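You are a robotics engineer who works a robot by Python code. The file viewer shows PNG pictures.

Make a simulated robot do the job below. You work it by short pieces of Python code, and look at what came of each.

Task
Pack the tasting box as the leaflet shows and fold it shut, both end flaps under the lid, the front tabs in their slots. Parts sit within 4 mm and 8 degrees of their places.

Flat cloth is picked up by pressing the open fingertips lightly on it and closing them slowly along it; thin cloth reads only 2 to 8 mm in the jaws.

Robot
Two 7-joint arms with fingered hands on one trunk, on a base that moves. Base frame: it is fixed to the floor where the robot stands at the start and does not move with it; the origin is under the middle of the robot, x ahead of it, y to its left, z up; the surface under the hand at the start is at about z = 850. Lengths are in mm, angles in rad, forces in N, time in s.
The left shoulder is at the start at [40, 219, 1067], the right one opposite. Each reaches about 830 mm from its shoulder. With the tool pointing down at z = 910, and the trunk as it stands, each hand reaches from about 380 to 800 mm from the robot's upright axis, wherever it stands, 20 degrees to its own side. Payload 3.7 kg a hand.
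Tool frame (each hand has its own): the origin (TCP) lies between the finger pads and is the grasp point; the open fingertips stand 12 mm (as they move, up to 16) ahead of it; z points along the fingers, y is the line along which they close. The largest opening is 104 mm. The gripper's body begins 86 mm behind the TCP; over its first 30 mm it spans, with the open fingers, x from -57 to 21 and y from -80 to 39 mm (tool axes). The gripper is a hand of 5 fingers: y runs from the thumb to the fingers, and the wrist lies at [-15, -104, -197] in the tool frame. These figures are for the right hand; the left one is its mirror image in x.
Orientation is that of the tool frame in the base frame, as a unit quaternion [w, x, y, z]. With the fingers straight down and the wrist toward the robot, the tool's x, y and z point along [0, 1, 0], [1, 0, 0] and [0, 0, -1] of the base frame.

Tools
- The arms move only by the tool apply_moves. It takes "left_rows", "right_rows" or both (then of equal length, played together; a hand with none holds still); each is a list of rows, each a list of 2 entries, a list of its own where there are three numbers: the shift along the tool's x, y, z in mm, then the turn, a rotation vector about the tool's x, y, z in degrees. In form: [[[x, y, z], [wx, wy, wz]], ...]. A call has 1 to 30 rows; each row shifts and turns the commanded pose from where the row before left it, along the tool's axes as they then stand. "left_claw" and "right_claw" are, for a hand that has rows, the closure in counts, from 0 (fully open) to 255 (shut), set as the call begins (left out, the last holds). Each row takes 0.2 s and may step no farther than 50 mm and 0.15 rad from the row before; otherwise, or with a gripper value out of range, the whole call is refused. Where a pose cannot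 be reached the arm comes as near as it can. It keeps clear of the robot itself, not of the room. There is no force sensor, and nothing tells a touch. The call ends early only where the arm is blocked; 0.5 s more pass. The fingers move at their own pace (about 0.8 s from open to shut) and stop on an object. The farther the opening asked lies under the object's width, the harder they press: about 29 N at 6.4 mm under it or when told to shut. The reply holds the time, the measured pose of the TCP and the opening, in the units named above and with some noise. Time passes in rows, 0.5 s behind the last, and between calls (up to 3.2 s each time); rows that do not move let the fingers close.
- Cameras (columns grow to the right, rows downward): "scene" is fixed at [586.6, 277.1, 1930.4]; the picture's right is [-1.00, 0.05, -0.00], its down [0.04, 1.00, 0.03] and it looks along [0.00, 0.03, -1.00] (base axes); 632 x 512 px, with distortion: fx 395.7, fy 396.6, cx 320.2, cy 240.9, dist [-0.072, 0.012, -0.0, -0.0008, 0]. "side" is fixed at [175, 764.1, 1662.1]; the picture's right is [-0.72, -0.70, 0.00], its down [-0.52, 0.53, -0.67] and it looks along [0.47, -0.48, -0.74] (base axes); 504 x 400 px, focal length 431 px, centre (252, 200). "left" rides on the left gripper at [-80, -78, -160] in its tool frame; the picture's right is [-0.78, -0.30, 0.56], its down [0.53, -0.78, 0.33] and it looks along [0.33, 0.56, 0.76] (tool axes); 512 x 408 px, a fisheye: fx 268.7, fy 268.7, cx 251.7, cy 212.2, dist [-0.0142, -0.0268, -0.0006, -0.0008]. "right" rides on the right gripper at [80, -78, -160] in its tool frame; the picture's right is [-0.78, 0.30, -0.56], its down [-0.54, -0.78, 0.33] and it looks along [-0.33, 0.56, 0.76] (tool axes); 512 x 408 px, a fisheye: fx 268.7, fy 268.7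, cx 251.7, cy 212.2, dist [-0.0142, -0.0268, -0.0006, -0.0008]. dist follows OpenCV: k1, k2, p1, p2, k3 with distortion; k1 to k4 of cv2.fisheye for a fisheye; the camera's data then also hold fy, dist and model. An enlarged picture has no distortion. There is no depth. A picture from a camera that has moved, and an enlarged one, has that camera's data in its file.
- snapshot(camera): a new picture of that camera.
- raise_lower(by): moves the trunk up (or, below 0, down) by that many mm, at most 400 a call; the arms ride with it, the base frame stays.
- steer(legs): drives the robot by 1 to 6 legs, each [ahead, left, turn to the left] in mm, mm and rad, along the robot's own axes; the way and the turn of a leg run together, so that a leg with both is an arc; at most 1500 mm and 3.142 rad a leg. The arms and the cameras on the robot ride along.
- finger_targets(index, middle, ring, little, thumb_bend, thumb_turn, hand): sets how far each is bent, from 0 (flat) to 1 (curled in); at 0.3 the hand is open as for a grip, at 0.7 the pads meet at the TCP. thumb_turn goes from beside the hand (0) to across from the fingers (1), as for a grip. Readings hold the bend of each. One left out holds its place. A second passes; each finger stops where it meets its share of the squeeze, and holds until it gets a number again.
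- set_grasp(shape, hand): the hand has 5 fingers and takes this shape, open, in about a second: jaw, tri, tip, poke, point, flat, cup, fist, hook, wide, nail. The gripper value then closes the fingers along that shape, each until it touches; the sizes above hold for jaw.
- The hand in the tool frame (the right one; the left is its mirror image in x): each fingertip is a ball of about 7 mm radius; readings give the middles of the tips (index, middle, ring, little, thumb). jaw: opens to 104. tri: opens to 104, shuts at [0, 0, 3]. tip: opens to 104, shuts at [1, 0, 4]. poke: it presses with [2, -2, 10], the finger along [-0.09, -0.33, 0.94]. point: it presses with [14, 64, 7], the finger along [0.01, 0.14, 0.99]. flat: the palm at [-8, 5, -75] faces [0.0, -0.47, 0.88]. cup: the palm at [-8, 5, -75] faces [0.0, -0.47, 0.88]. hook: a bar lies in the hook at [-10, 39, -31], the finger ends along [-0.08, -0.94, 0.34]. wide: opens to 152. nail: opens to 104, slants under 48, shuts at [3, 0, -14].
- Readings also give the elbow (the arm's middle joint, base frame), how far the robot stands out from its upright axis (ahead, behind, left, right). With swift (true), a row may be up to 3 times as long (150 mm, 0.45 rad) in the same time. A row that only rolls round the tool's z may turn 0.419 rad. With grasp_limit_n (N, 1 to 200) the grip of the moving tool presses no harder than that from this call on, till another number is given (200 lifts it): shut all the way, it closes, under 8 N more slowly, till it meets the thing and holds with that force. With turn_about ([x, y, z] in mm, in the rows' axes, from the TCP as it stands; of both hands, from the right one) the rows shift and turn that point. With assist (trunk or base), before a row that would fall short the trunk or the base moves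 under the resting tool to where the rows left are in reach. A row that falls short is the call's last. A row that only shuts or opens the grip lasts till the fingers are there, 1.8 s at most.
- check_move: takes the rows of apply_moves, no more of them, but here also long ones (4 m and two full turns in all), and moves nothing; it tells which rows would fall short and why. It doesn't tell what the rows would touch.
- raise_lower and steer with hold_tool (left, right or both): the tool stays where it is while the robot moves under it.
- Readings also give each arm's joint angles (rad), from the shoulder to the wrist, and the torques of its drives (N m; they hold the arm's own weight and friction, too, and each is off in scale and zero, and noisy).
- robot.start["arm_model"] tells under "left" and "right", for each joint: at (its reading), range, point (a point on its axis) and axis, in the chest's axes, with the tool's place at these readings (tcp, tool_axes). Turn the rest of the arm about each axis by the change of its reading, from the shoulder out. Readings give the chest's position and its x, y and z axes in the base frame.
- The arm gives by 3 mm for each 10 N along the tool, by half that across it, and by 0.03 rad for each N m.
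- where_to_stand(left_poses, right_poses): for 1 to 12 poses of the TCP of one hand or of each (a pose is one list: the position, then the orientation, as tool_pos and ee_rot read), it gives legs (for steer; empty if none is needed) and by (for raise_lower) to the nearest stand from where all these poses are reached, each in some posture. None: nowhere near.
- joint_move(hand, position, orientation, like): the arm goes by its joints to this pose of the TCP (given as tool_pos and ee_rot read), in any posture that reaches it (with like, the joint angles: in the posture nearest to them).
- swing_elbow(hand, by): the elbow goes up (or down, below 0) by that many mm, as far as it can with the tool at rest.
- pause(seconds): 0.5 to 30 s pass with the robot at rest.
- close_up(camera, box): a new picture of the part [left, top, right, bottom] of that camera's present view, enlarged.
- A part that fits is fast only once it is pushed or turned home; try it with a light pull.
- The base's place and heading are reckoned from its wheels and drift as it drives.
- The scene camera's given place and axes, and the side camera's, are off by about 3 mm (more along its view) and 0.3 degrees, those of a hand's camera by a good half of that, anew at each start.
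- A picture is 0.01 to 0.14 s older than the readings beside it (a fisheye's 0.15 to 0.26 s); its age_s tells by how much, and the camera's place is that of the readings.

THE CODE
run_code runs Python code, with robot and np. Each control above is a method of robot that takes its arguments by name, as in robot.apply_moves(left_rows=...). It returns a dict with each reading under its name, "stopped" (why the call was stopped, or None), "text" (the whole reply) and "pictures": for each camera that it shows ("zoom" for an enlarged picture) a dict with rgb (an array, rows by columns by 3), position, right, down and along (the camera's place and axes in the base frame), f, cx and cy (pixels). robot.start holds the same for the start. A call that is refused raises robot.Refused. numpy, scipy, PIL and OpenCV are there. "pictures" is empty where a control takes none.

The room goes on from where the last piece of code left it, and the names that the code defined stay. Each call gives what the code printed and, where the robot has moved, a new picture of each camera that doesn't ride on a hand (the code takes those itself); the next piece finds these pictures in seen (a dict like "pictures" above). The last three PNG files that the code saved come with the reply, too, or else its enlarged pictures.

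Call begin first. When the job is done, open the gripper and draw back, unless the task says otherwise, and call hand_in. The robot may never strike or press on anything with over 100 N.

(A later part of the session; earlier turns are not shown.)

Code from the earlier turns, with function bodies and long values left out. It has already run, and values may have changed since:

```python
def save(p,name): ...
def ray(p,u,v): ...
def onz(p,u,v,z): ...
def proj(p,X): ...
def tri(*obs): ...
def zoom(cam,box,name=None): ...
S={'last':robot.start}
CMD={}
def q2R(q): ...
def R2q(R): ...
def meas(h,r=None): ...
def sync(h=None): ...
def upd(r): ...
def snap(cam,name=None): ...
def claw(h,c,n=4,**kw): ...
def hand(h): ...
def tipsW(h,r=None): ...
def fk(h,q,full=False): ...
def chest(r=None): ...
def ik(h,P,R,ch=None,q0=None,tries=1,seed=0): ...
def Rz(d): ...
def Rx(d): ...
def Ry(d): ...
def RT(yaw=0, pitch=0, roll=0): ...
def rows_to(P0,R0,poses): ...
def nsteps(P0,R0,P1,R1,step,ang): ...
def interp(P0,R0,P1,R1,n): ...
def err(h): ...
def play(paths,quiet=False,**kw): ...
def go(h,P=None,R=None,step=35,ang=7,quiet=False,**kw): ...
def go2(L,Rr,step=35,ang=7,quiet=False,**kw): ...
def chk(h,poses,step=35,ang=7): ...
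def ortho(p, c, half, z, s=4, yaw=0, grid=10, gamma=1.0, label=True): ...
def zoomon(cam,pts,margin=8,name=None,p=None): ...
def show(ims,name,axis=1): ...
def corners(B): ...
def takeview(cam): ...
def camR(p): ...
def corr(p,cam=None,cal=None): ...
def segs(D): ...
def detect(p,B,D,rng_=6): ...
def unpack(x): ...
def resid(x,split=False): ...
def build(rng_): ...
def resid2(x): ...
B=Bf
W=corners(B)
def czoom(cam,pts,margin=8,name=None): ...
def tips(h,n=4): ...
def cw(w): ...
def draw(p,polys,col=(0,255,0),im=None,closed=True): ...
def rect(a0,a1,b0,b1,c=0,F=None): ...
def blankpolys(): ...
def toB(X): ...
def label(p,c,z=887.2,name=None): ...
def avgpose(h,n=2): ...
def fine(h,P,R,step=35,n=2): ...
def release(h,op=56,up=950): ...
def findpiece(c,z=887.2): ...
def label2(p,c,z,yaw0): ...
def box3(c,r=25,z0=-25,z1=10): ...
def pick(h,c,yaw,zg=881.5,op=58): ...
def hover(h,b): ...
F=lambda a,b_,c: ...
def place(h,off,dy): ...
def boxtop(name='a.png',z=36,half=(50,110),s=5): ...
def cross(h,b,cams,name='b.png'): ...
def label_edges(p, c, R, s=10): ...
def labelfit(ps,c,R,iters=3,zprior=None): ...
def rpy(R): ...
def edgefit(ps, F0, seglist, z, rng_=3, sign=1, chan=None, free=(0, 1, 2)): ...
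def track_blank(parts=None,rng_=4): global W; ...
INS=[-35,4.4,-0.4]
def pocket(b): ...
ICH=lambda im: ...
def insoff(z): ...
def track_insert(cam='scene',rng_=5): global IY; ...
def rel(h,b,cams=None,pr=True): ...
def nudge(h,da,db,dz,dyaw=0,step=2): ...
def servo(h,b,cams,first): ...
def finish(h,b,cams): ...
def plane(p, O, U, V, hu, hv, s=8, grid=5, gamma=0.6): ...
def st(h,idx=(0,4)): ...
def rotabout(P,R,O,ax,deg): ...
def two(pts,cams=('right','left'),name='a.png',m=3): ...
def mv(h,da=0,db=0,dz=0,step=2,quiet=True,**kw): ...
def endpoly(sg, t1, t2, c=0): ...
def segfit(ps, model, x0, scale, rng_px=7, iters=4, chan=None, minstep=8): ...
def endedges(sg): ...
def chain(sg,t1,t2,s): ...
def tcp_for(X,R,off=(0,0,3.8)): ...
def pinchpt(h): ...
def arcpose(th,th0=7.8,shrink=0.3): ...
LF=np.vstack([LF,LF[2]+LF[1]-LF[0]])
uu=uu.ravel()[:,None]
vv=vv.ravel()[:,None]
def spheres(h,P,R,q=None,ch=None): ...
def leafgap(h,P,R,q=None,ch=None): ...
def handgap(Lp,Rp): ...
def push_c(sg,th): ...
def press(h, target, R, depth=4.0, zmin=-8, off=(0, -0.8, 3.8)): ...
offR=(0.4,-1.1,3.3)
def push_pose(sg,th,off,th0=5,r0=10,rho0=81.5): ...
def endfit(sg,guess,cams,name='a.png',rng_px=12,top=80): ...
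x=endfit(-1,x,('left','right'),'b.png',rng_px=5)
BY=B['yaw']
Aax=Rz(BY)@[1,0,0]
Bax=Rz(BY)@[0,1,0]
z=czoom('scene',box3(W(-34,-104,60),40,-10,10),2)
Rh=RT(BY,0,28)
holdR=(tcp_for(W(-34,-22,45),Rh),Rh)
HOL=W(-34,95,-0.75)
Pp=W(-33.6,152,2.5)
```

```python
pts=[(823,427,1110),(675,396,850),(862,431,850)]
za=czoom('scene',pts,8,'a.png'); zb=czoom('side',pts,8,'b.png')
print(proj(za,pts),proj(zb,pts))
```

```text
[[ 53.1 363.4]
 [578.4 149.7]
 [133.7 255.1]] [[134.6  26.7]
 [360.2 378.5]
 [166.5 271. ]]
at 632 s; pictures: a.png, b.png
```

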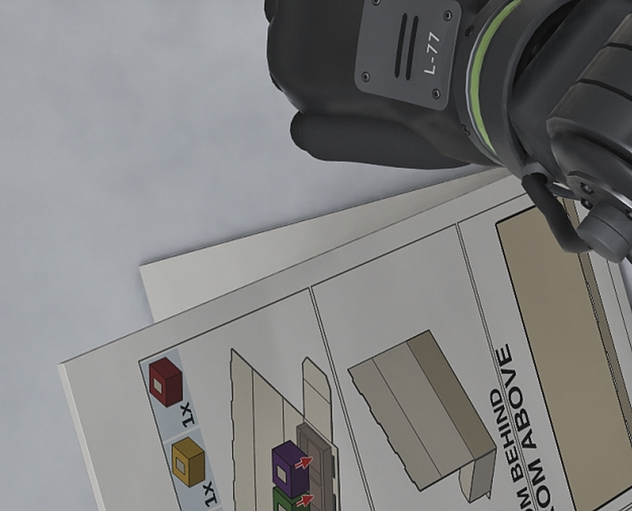

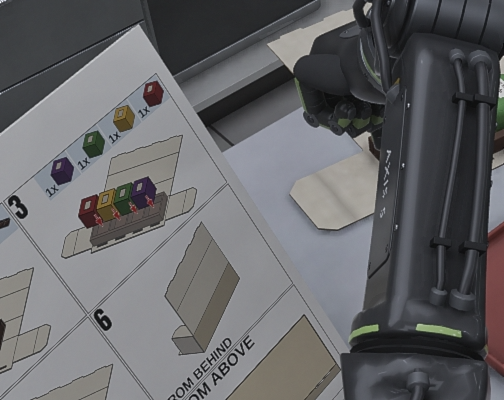

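```python
Xt,e_=tri((za,63,363),(zb,139,25)); print(Xt,e_)
LF[2]=Xt; LF[0]=[673,397,852]
LEAF=np.vstack([LF[0]+uu*(LF[1]-LF[0])+vv*(LF[2]-LF[0]),LF[0]+uu*(LF[1]-LF[0])+vv*(np.array([858,436,852])-LF[0])])
print(leafgap('left',*CMD['left'],S['last']['left_joint angles']))
upd(robot.set_grasp(shape='nail',hand='left')); claw('left',96,n=4,grasp_limit_n=7); claw('left',109,n=6)
g=W(-33.8,151)
go('left',(g[0],g[1],930),RT(BY),quiet=True); fine('left',(g[0],g[1],868),RT(BY),step=12); go('left',(g[0],g[1],857),step=3,quiet=True); print(st('left'))
a=czoom('left',rect(-85,15,180,120)+rect(-85,15,180,120,25),3)
x,n,m=edgefit([a],((B['x'],B['y']),BY),[(0,-1,-67.83,(140,100)),(0,1,-0.5,(140,100)),(1,1,172.7,(-50,-20))],B['z'],3); print(x,n,m, x[0]-np.radians(x[2])*130)
b=czoom('right',rect(-85,15,180,120)+rect(-85,15,180,120,25),3)
show([draw(a,[rect(-67.8,-0.5,172.7,95)]),b['rgb']],'a.png')
```

```text
[ 818.7  426.2 1113.3] [0.24131142263095767, 0.24131142263090813]
57.580726959287276
z 856.3 err [ 1.   0.8 -0.7] w 59.2 tipsT [[0.1, 36.6, -5.7], [-0.4, -36.4, -7.2]] tipsB [[3.7, 151.9, 10.6], [-69.3, 151.8, 12.5]]
[ 0.4  1.9 -0.3] 17 0.10949065749309739 0.9552626894852305
at 644 s; pictures: scene, side, a.png
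```

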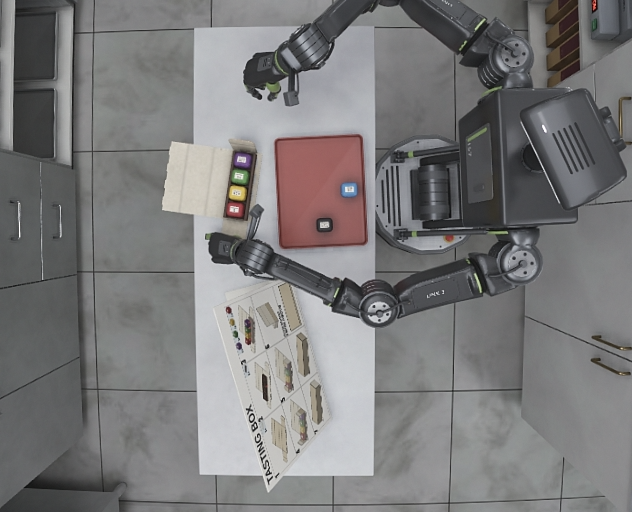

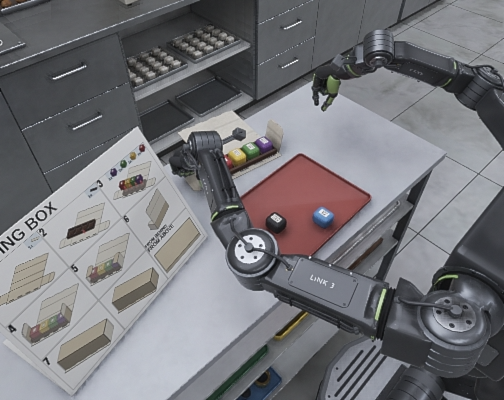

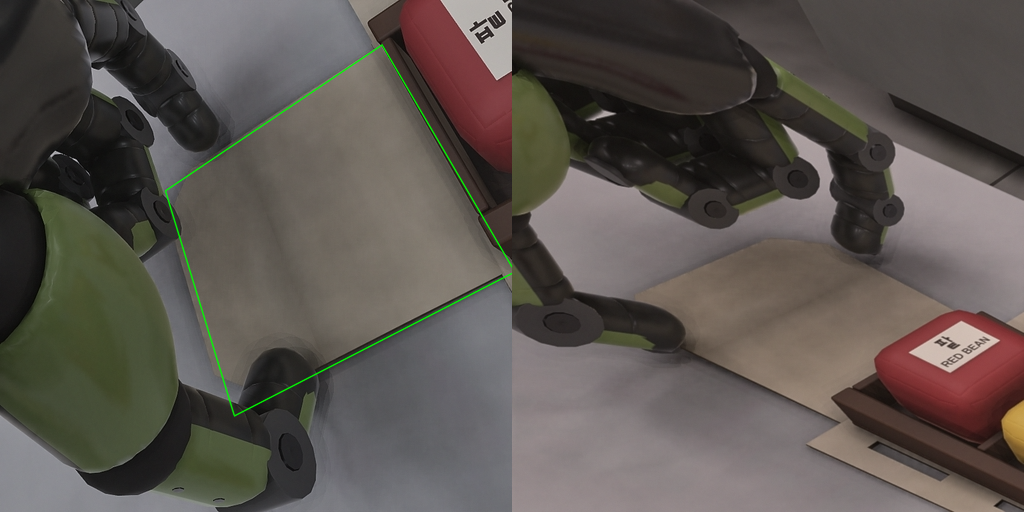

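```python
mv('left',da=-0.8); mv('left',dz=-1.5); print(st('left'))
for z in [853,851,849.5,848.5,847.5]:
    mv('left',dz=z-CMD['left'][0][2],step=1.5); print(z,st('left'),S['last']['left_joint torques'][:4])
    if err('left')[0][2]>4.2: break
FP=rect(-80,10,170,132)+rect(-80,10,170,132,15)
p1=two(FP,('left','right'),name='a.png')
claw('left',118,n=5); print(st('left'),S['last']['left_joint torques'][:4])
p2=two(FP,('left','right'),name='b.png')
```

```text
z 855.4 err [-0.3  0.3 -0.1] w 59.2 tipsT [[0.1, 36.6, -5.7], [-0.4, -36.4, -7.2]] tipsB [[1.7, 151.2, 9.8], [-71.3, 151.1, 11.6]]
853 z 853.9 err [0.6 0.6 0.9] w 59.0 tipsT [[0.1, 36.6, -5.7], [-0.4, -36.4, -7.2]] tipsB [[2.5, 151.6, 8.3], [-70.5, 151.6, 10.1]] [17.09, -0.68, 5.27, 0.99]
851 z 852.4 err [ 0.6 -0.3  1.4] w 59.6 tipsT [[0.4, 36.1, -5.9], [0.2, -37.6, -7.5]] tipsB [[2.1, 151.1, 7.1], [-71.6, 151.3, 8.8]] [14.92, -0.49, 4.05, 1.46]
849.5 z 852.7 err [ 0.4 -0.3  3.2] w 59.8 tipsT [[-0.7, 37.3, -4.9], [-0.1, -37.1, -5.7]] tipsB [[3.1, 149.9, 6.4], [-71.3, 150.9, 7.3]] [13.04, -0.17, 3.47, 0.67]
848.5 z 852.5 err [ 0.9 -0.3  4. ] w 59.6 tipsT [[-0.3, 36.2, -4.6], [-0.1, -38.1, -6.0]] tipsB [[2.5, 150.4, 5.9], [-71.8, 151.0, 7.4]] [12.82, -0.78, 3.08, 0.18]
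847.5 z 852.2 err [ 0.5 -0.3  4.7] w 59.2 tipsT [[-0.4, 36.3, -4.4], [-0.4, -37.9, -6.8]] tipsB [[2.2, 150.2, 5.4], [-72.0, 150.6, 7.9]] [12.76, -0.13, 2.62, 0.67]
z 852.5 err [0.5 0.8 5. ] w 58.0 tipsT [[0.6, 33.7, -6.3], [-0.1, -36.8, -8.6]] tipsB [[-0.6, 152.3, 7.6], [-71.1, 152.0, 10.0]] [13.51, -0.4, 3.22, 0.74]
at 649 s; pictures: scene, side, a.png, b.png
```

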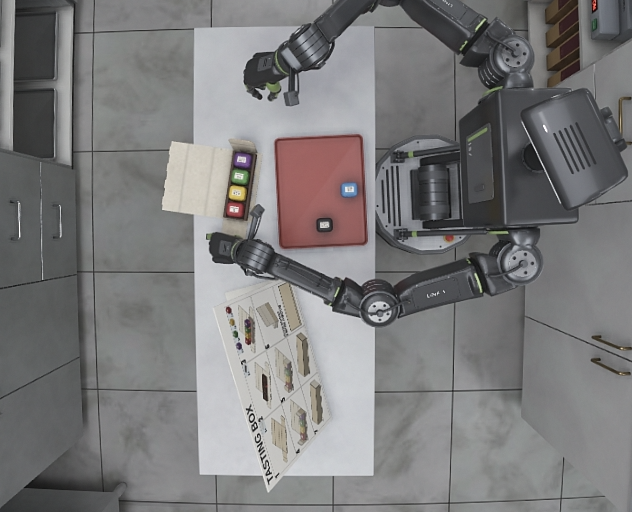

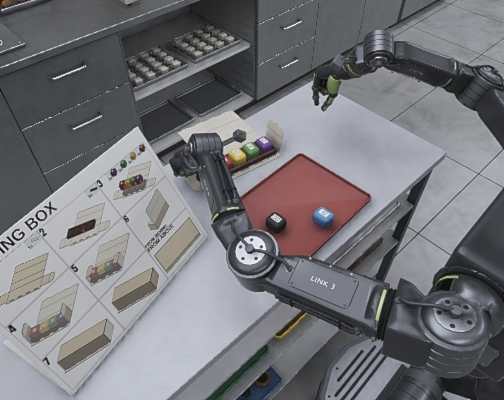

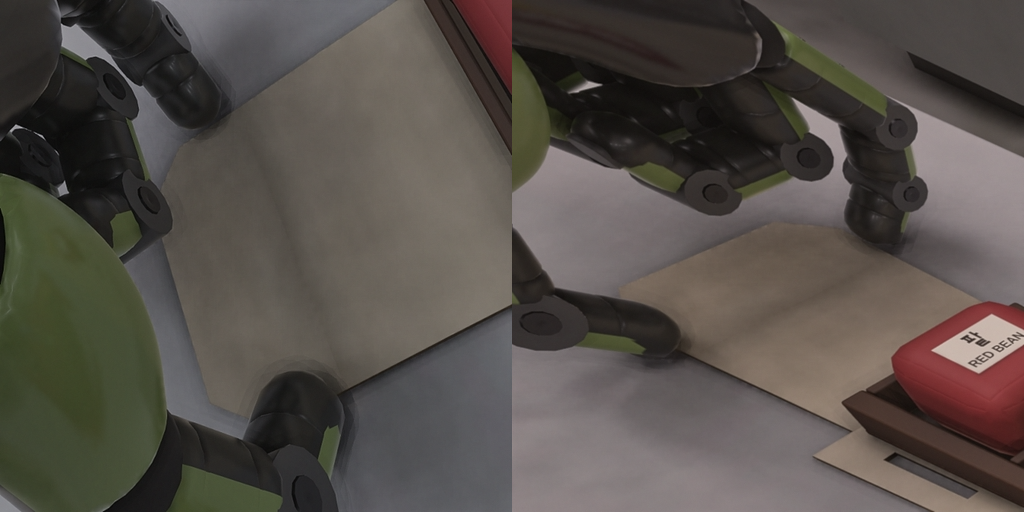

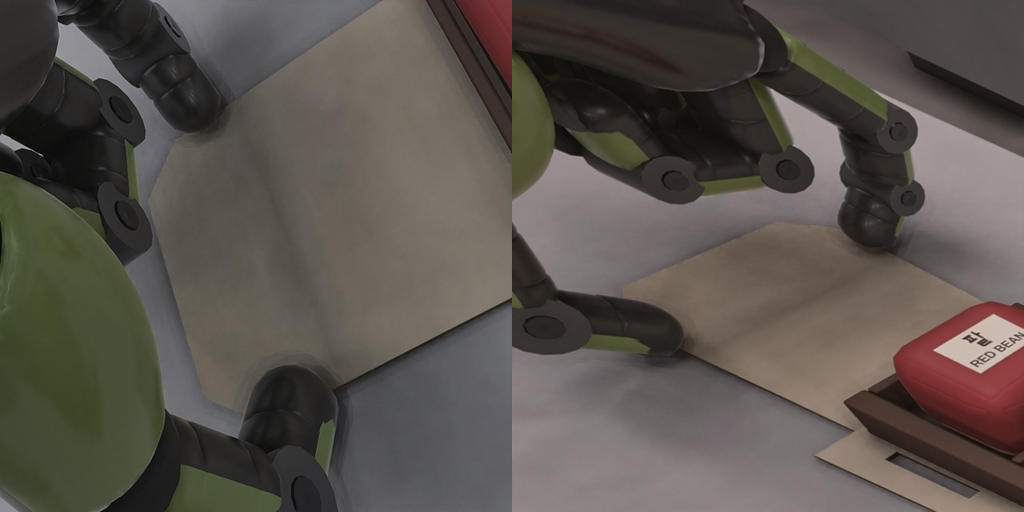

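```python
mv('left',dz=4.3,step=1.5); print(st('left'))
HOL=W(-34,95,-0.75); P0,R0=CMD['left']; P0=P0.copy()
play({'left':[rotabout(P0,R0,HOL,Aax,d) for d in np.arange(1.5,10.6,1.5)]},quiet=True); print(st('left'))
two(rect(-85,15,180,90)+rect(-85,15,180,90,25),('left','right'))
```

```text
z 851.2 err [ 0.8  0.1 -0.6] w 57.9 tipsT [[-0.1, 34.7, -5.9], [0.3, -35.4, -6.8]] tipsB [[0.9, 151.1, 5.9], [-69.2, 151.7, 6.9]]
z 861.4 err [ 0.6  1.7 -0.6] w 58.3 tipsT [[-0.1, 34.7, -5.9], [0.3, -35.4, -6.8]] tipsB [[0.4, 150.4, 16.1], [-69.7, 150.7, 16.9]]
at 652 s; pictures: scene, side, a.png
```

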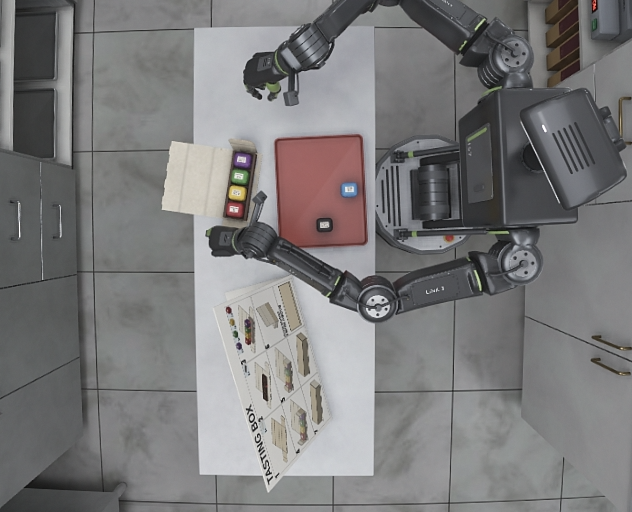

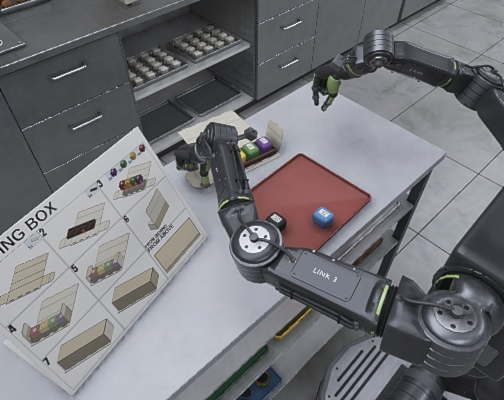

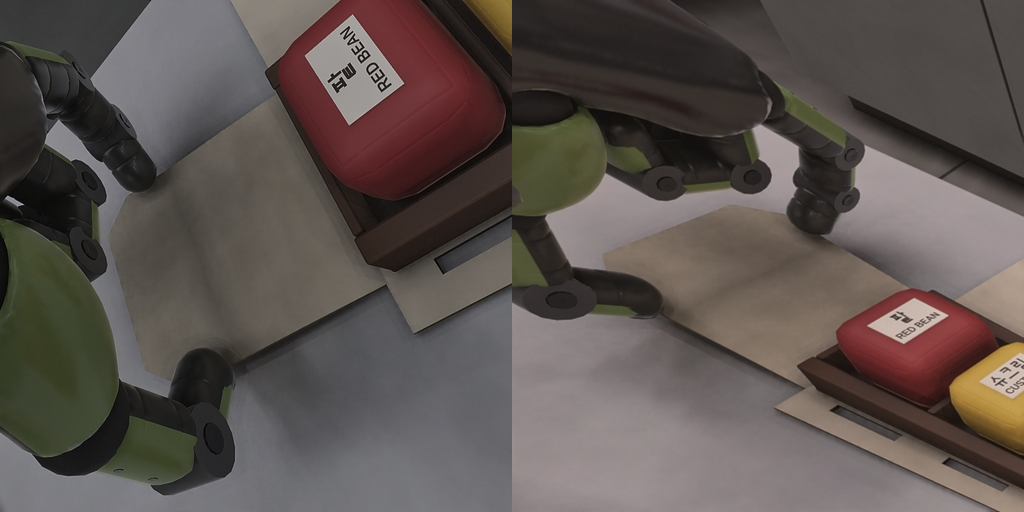

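```python
claw('right',cw(20),n=3,grasp_limit_n=200); claw('right',cw(12),n=4)
go('right',tcp_for(W(-34,-60,140),Rh),Rh,quiet=True); go('right',tcp_for(W(-34,-18,110),Rh),Rh,quiet=True)
press('right',W(-34,-18,46),Rh,depth=3.8)
print(handgap(rotabout(P0,R0,HOL,Aax,31),CMD['right']))
play({'left':[rotabout(P0,R0,HOL,Aax,d) for d in np.arange(12,31.1,1.9)]},quiet=True); print(st('left'))
robot.pause(seconds=12)
x=endfit(1,[30,3],('left',),'a.png',top=45)
czoom('side',box3(W(-34,20,80),110,-80,140),3,'b.png');
```

```text
right z 900.2 err [ 2.2 -1.6  4.2] w 11.6 tipsT [[0.4, 11.5, 3.8], [1.2, -13.5, 3.5]] tipsB [[-19.3, -18.8, 45.9], [-44.3, -18.3, 46.5]] [13.31, -1.75, 0.96, 2.12]
5.518490976768106
z 880.9 err [ 0.5 -0.   0.5] w 57.9 tipsT [[-0.3, 35.4, -7.0], [0.1, -36.3, -7.8]] tipsB [[1.3, 138.6, 35.6], [-70.4, 138.3, 36.5]]
end 1 [35.7 -5.2] 56 1.73
at 677 s; pictures: scene, side, a.png, b.png
```

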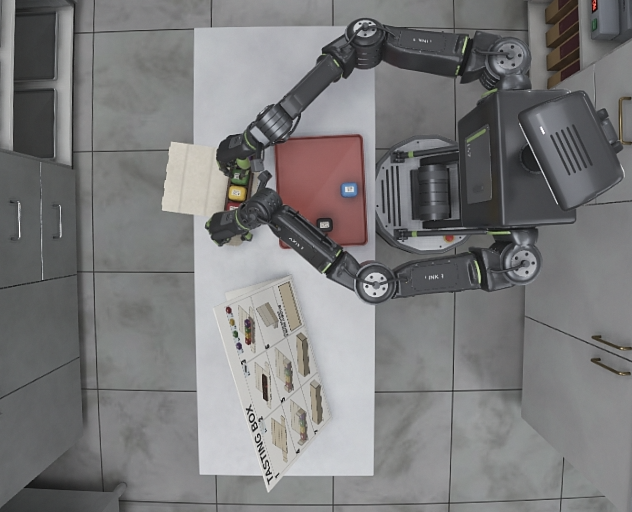

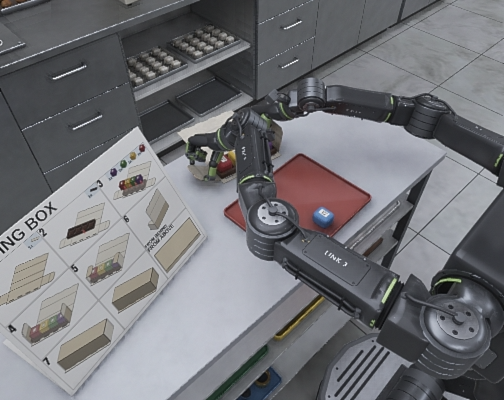

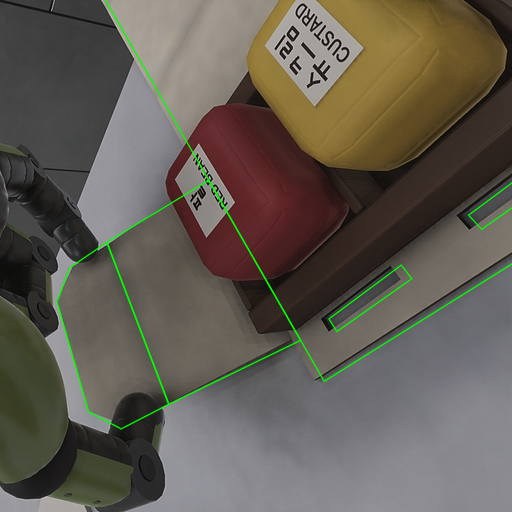

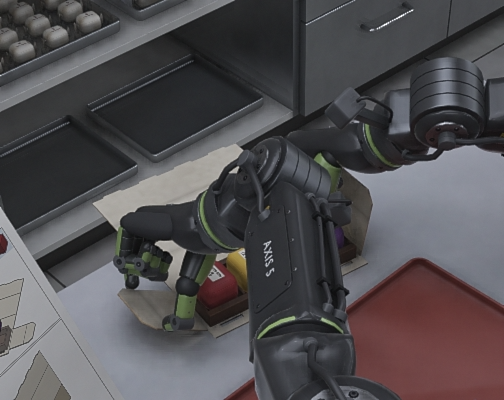

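```python
robot.pause(seconds=8)
play({'left':[rotabout(P0,R0,HOL,Aax,d) for d in np.arange(29,14,-2)]},quiet=True); print(st('left'))
claw('left',70,n=4); print(st('left'))
go('left',W(-45,160,75),RT(BY),step=12,quiet=True)
upd(robot.set_grasp(shape='tip',hand='left')); claw('left',cw(12),n=6,grasp_limit_n=200)
go('left',W(-45,185,60),RT(BY),step=12,quiet=True); print(leafgap('left',*CMD['left'],S['last']['left_joint angles']))
pts_=rect(-85,15,180,60)+rect(-85,15,180,60,25)
ps=[czoom(c,pts_,3) for c in ('left','right')]
x,n,m=segfit(ps,endedges(1),[12,0],[10,3]); print(x,n,m, toB(endpoly(1,*x)[1][2]))
show([draw(p,endpoly(1,*x)+blankpolys()) for p in ps],'a.png'); print(st('right'))
```

```text
z 866.0 err [-0.8  0.4 -0.2] w 57.9 tipsT [[-0.3, 35.4, -7.0], [0.1, -36.3, -7.8]] tipsB [[-0.0, 147.0, 21.6], [-71.8, 147.1, 22.4]]
z 865.8 err [-0.8  0.  -0.4] w 75.1 tipsT [[-0.6, 45.6, 3.7], [-0.2, -46.6, 2.5]] tipsB [[10.2, 149.0, 11.0], [-82.0, 149.0, 12.1]]
23.994075801852333
[12.7  5.8] 128 0.497914976989812 [-11.  170.   20.1]
z 900.6 err [ 2.3 -0.1  4.6] w 12.7 tipsT [[1.2, 13.8, 4.1], [0.2, -14.7, 2.8]] tipsB [[-17.2, -16.5, 46.4], [-45.7, -18.0, 47.0]]
at 697 s; pictures: scene, side, a.png
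```

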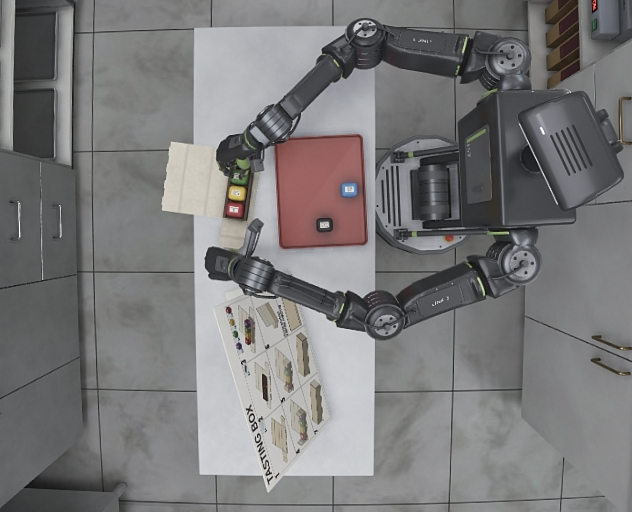

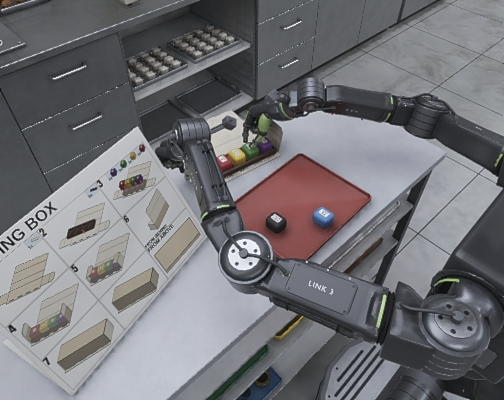

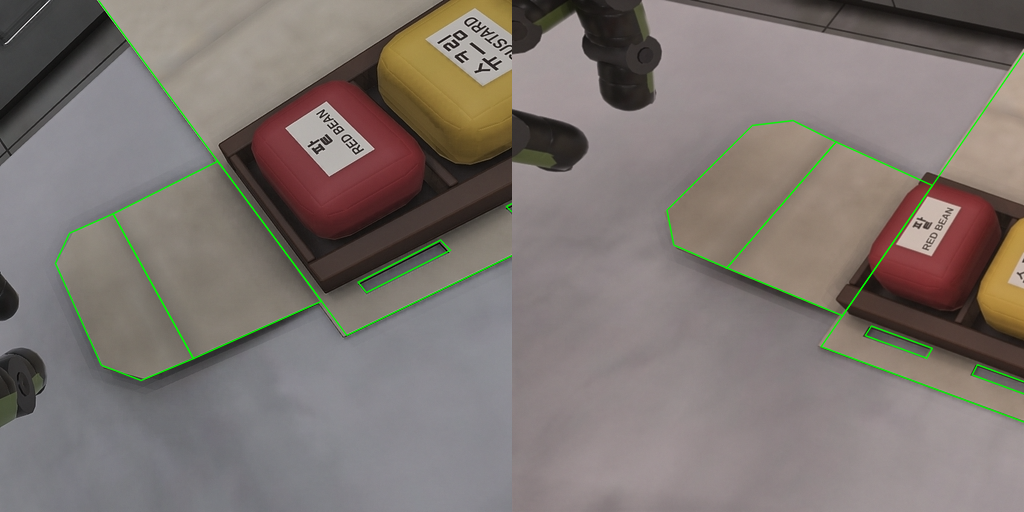

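```python
offL=pinchpt('left'); print(offL)
def push_L(th):
    rho=np.interp(th,[15,35,65,85,110],[81,77.2,72,66,62]); hh=np.interp(th,[15,35,65,110],[5.7,7.3,7.75,7.75]); t=np.radians(th)
    X=W(-34.2,95+rho*np.cos(t)+hh*np.sin(t),-0.75+rho*np.sin(t)-hh*np.cos(t))
    R=RT(BY,0,-np.interp(th,[15,35,65,85],[1,7,16,24])); return tcp_for(X,R,offL),R
print([(th,round(leafgap('left',*push_L(th),ik('left',*push_L(th))[0][1])),round(handgap(push_L(th),CMD['right']))) for th in [15,25,35,50,65,75,85,102]])
P,R=push_L(15); fine('left',P+Bax*8+[0,0,12],R,step=12); go('left',P+Bax*8,step=4,quiet=True); go('left',P,step=2,quiet=True); print(st('left'))
play({'left':[push_L(t) for t in np.arange(18,51.1,3)]},quiet=True); print(st('left'))
x=endfit(1,[46,12],('left','right'),'a.png',top=65)
```

```text
[-0.4 -0.4  3.6]
[(15, 20, 82), (25, 18, 81), (35, 19, 80), (50, 22, 80), (65, 27, 78), (75, 27, 79), (85, 27, 80), (102, 42, 61)]
z 869.3 err [ 2.1  2.7 -0.2] w 11.9 tipsT [[-2.0, 6.2, 2.1], [0.7, -6.5, 0.3]] tipsB [[-26.1, 176.1, 16.1], [-38.8, 178.8, 17.9]]
z 906.7 err [ 0.5 -1.3 -0.3] w 8.8 tipsT [[-1.0, 12.2, 3.7], [-0.1, -11.4, 3.4]] tipsB [[-20.8, 145.9, 52.1], [-44.4, 146.8, 52.3]]
end 1 [56.1 -3.5] 115 1.14
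at 704 s; pictures: scene, side, a.png
```

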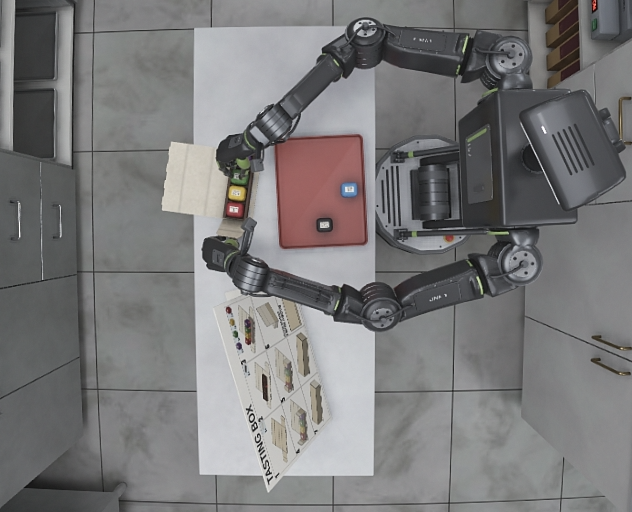

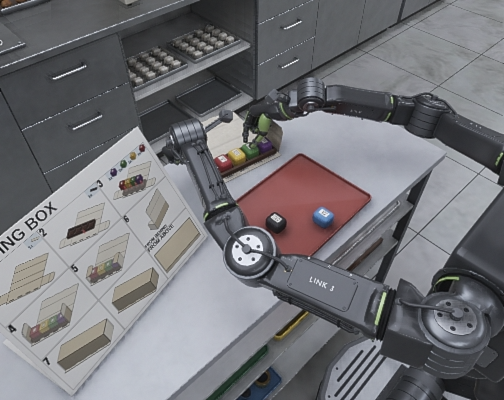

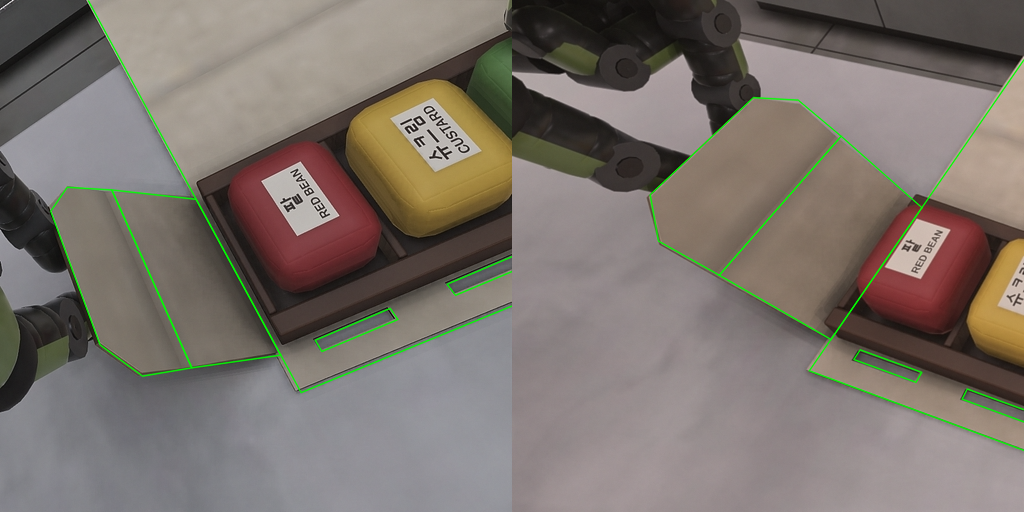

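```python
def wallpush(sg,th,rho,off,roll=24):
    t=np.radians(th); hh=7.8
    X=W(-34.2,sg*(95+rho*np.cos(t)+hh*np.sin(t)),-0.75+rho*np.sin(t)-hh*np.cos(t)); R=RT(BY,0,-sg*roll); return tcp_for(X,R,off),R
path=[push_L(t) for t in np.arange(54,87.1,3)]+[wallpush(1,t,r,offL) for t,r in [(88,62),(89,58),(90,54),(91,50),(92,46),(93,42),(95,40),(97,40),(99,40),(101,40)]]
print(min(round(leafgap('left',*p)) for p in path))
play({'left':path},quiet=True); print(st('left')); print(st('right'))
def wallview(sg,name='a.png',zt=76,bc=95):
    z=czoom('scene',box3(W(-34,sg*bc,60),40,-10,10),2); im=ortho(z,W(-34.2,sg*bc),(45,30),B['z']+zt,s=6,yaw=BY,grid=5); 
    if name: show(im,name)
    return im
x=endfit(1,[100,0],('left','right'),'a.png',top=80)
```

```text
23
z 894.4 err [1.5 2.  0.1] w 11.1 tipsT [[-1.8, 12.0, 4.4], [-0.4, -14.6, 2.7]] tipsB [[-20.6, 95.7, 40.0], [-47.2, 97.5, 40.9]]
z 901.0 err [ 2.4 -0.4  5. ] w 13.0 tipsT [[1.2, 13.8, 4.1], [-0.9, -14.3, 3.2]] tipsB [[-17.0, -16.7, 46.8], [-45.1, -19.0, 46.5]]
end 1 [94.6  8.9] 87 1.76
at 709 s; pictures: scene, side, a.png
```

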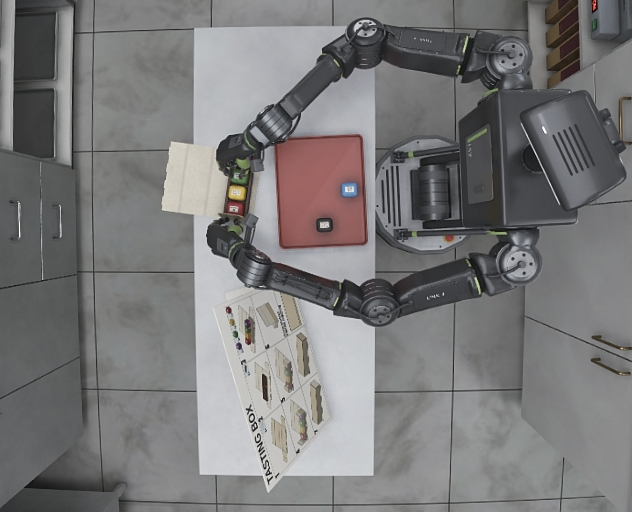

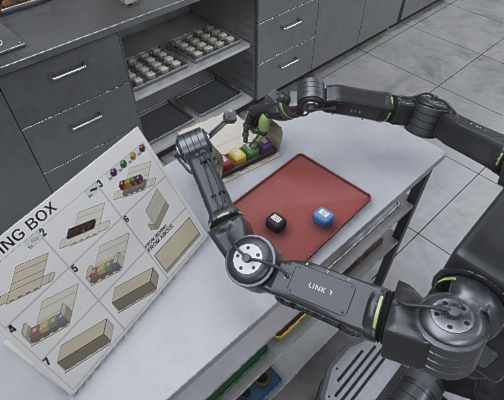

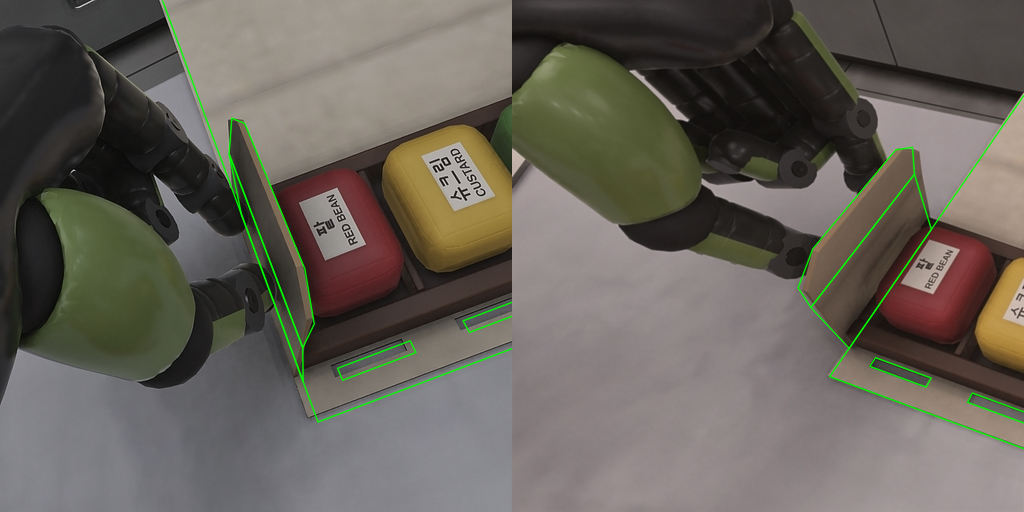

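```python
Pr,Rr_=CMD['right']
play({'left':[wallpush(1,t,40,offL) for t in [102.5,104,105.5,107,108.5]],'right':[(Pr-Bax*k*0.7,Rr_) for k in range(1,6)]},quiet=True); print(st('left')); print(st('right'))
z=czoom('scene',rect(-85,5,-100,100)+rect(-85,5,-100,100,50),4)
show([ortho(z,W(-34.2,0),(50,110),B['z']+zz,s=5,yaw=BY,gamma=0.8) for zz in (0,16)],'b.png',0)
x=endfit(1,[104,0],('left','right'),'a.png',top=80)
```

```text
z 894.0 err [1.8 3.6 0. ] w 9.0 tipsT [[-0.2, 14.6, 3.9], [1.5, -12.4, 2.7]] tipsB [[-18.0, 93.8, 39.4], [-45.1, 95.5, 39.7]]
z 900.7 err [ 2.4 -0.2  4.7] w 12.2 tipsT [[1.2, 13.8, 4.1], [1.1, -14.2, 2.7]] tipsB [[-17.0, -20.0, 46.5], [-45.0, -20.8, 47.6]]
end 1 [103.8   0.6] 86 2.37
at 710 s; pictures: scene, side, b.png, a.png
```

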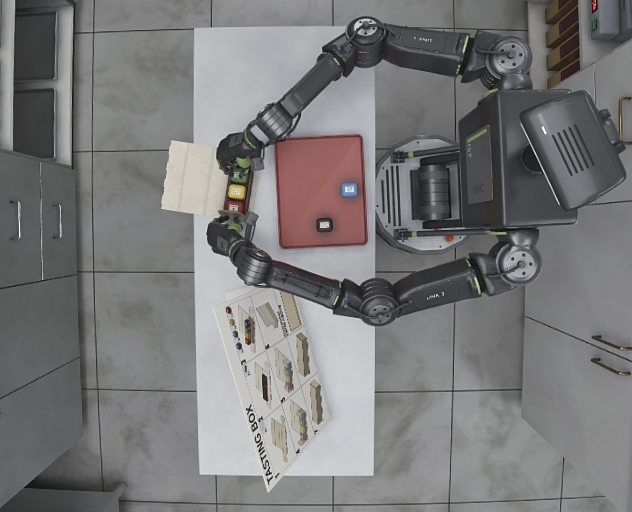

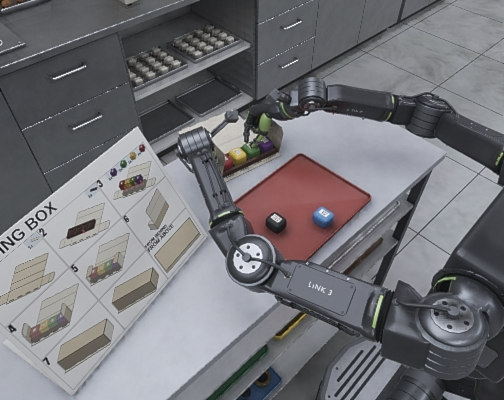

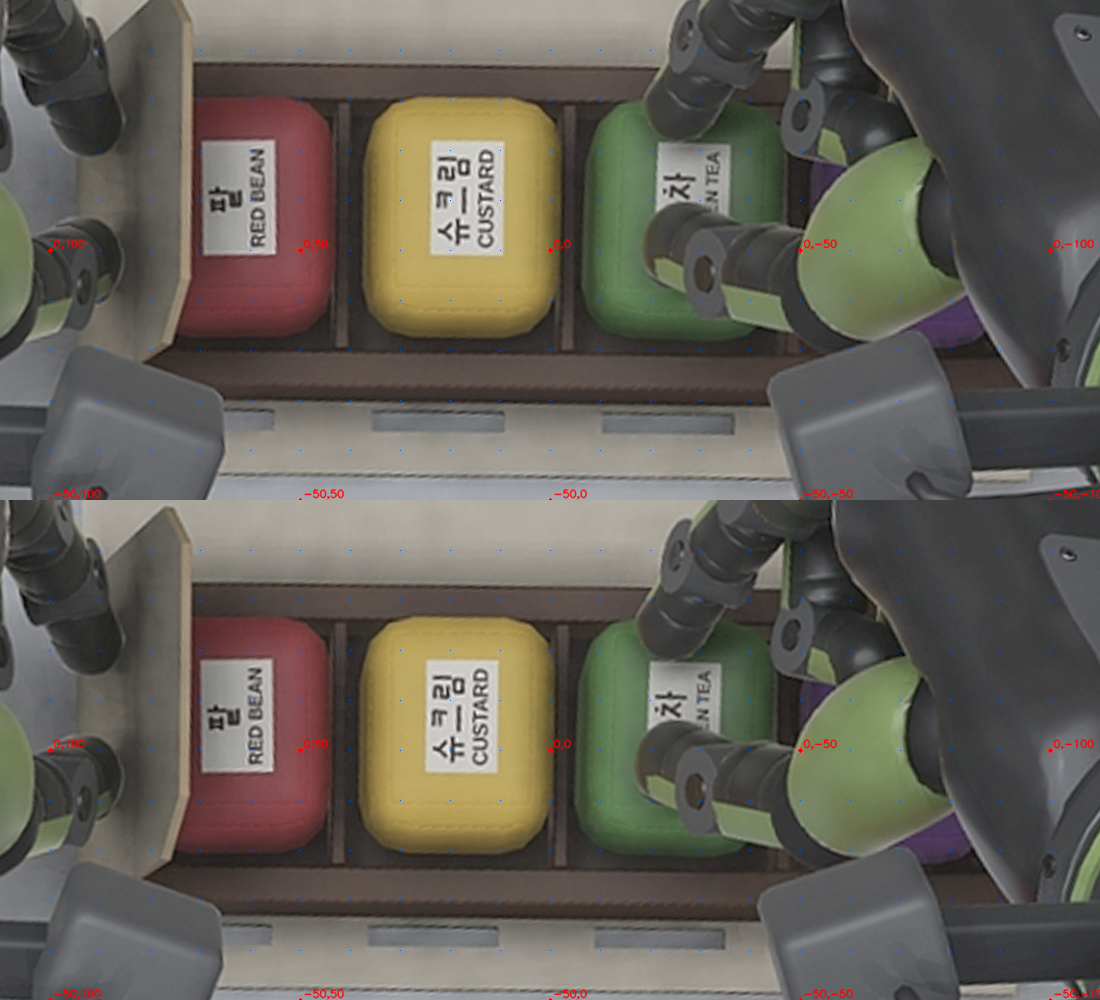

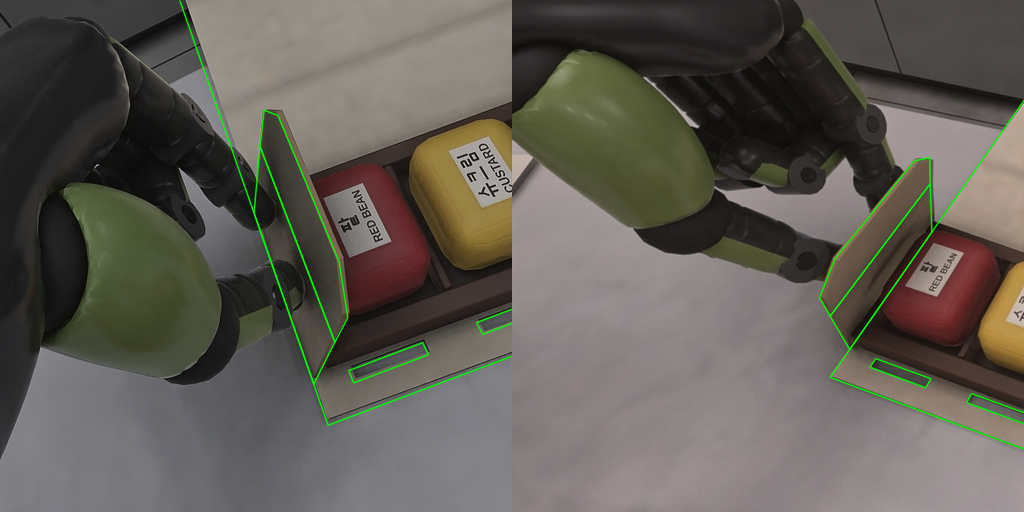

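```python
robot.pause(seconds=25)
play({'left':[wallpush(1,t,40,offL) for t in np.arange(105,66,-4)]},quiet=True); mv('left',db=6,step=4)
mv('right',dz=8,step=3); mv('right',db=8,dz=70,step=15); go('right',tcp_for(W(-34,-135,125),Rh),Rh,quiet=True)
RW=RT(BY,0,24); go('right',tcp_for(W(-34.2,-135,45),RW),RW,step=20,quiet=True)
track_blank(parts=[0,1,2,6,7],rng_=5); track_blank(parts=[0,1,2,6,7],rng_=3)
def boxstate(name='b.png',zs=(0,16,76)):
    z=czoom('scene',rect(-85,5,-118,118)+rect(-85,5,-118,118,80),4)
    show([ortho(z,W(-34.2,0),(50,125),B['z']+zz,s=4,yaw=B['yaw'],gamma=0.8) for zz in zs],name,0); return z
track_insert(); boxstate(); print(st('left'),st('right'))
```

```text
blank moved [ 1.5 -1.5 -0.5] 102 0.05 now [835.4 137.5 -11.4]
blank moved [0.  0.1 0. ] 104 0.08 now [835.4 137.5 -11.4]
insert [-34.7   6.2  -0.2] 31 0.04
z 887.8 err [ 0.9 -1.5 -0.3] w 13.8 tipsT [[-1.3, 13.3, 3.7], [-0.8, -14.4, 2.7]] tipsB [[-21.9, 121.6, 33.8], [-49.6, 122.2, 34.5]] z 898.3 err [ 0.8 -0.4 -1.3] w 13.9 tipsT [[1.2, 13.8, 4.1], [-0.4, -13.8, 2.3]] tipsB [[-19.9, -132.8, 43.9], [-47.5, -135.3, 44.9]]
at 744 s; pictures: scene, side, b.png
```

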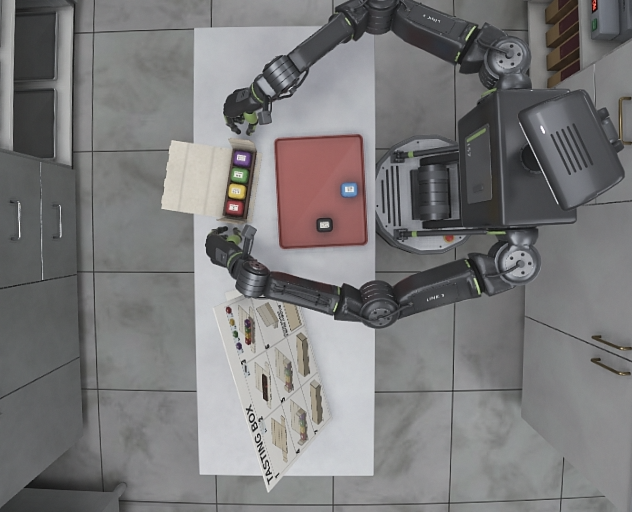

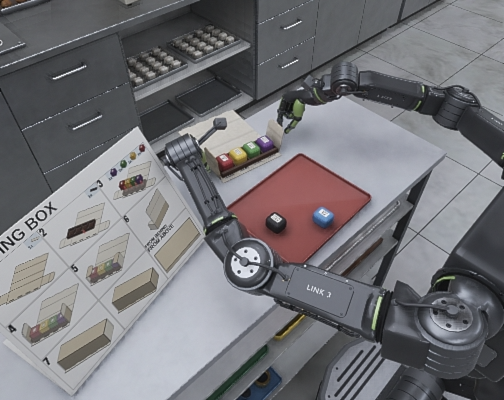

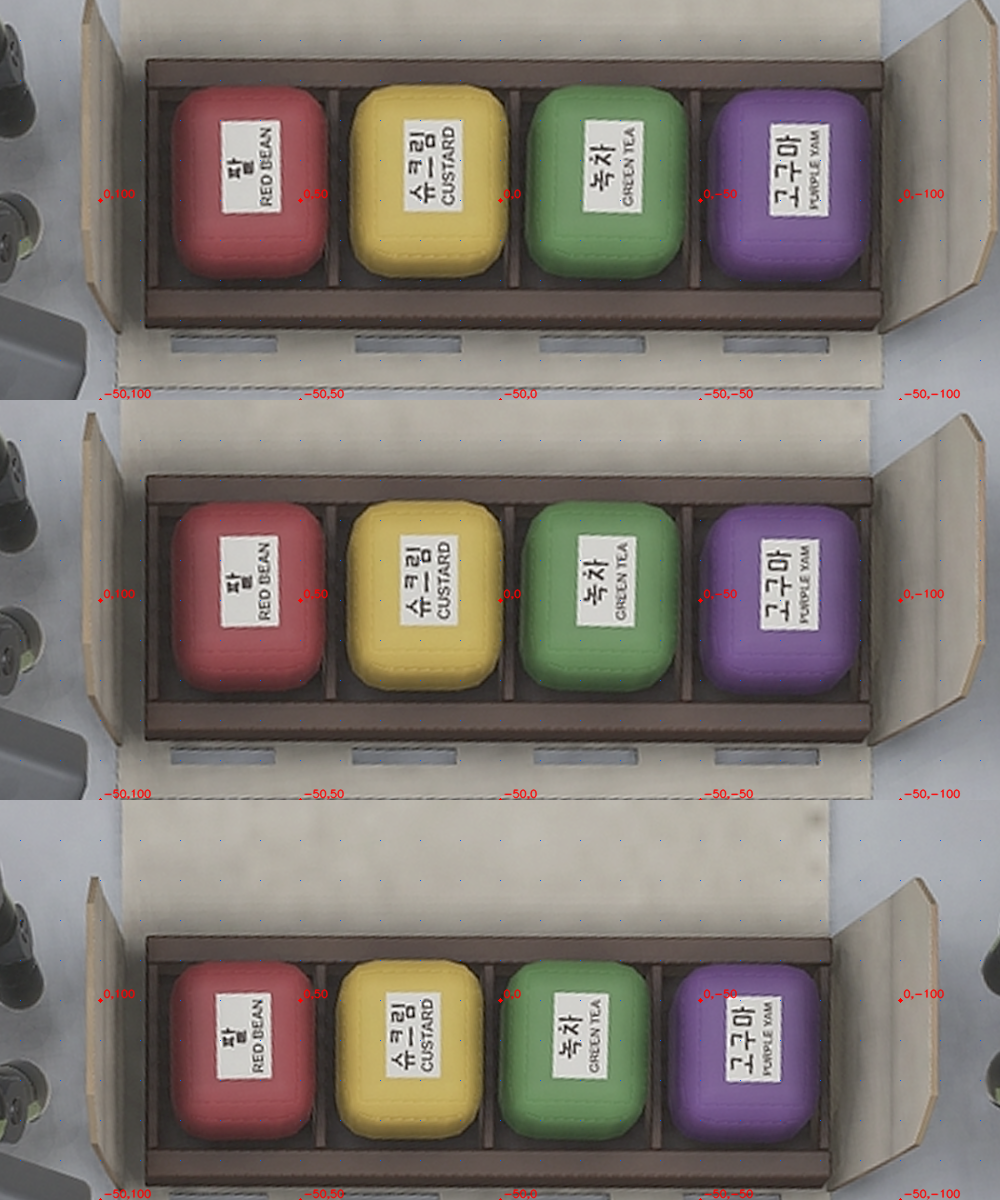

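```python
BY=B['yaw']; Aax=Rz(BY)@[1,0,0]; Bax=Rz(BY)@[0,1,0]; INS[:]=[-34.7,-2.2,-0.2]
offL=(-0.8,-0.6,3.3); offR=(0.4,-0.6,3.3)
RLw=RT(BY,0,-20)
go('left',tcp_for(W(-34.2,116,13),RLw,offL),RLw,step=8,quiet=True); fine('left',tcp_for(W(-34.2,110,13),RLw,offL),RLw,step=4); go('left',tcp_for(W(-34.2,103.3,13),RLw,offL),step=2,quiet=True); print(st('left'))
fine('right',*wallpush(-1,72,40,offR),step=8)
play({'right':[wallpush(-1,t,40,offR) for t in np.arange(76,108.1,2)]},quiet=True); print(st('right')); print(st('left'))
boxstate()
```

```text
z 866.8 err [-1.6  1.2 -0.2] w 13.8 tipsT [[-1.3, 13.3, 3.7], [-0.4, -14.4, 2.8]] tipsB [[-22.1, 103.6, 12.5], [-49.8, 104.8, 13.2]]
z 895.6 err [-0.7 -0.   1.9] w 12.7 tipsT [[1.2, 12.7, 3.8], [-0.7, -13.7, 2.7]] tipsB [[-21.6, -89.3, 41.4], [-48.0, -91.3, 41.7]]
z 866.7 err [-1.8  1.4 -0.3] w 10.2 tipsT [[-1.3, 13.3, 3.7], [0.3, -13.8, 3.2]] tipsB [[-22.3, 103.7, 12.4], [-49.4, 105.5, 12.5]]
at 755 s; pictures: scene, side, b.png
```

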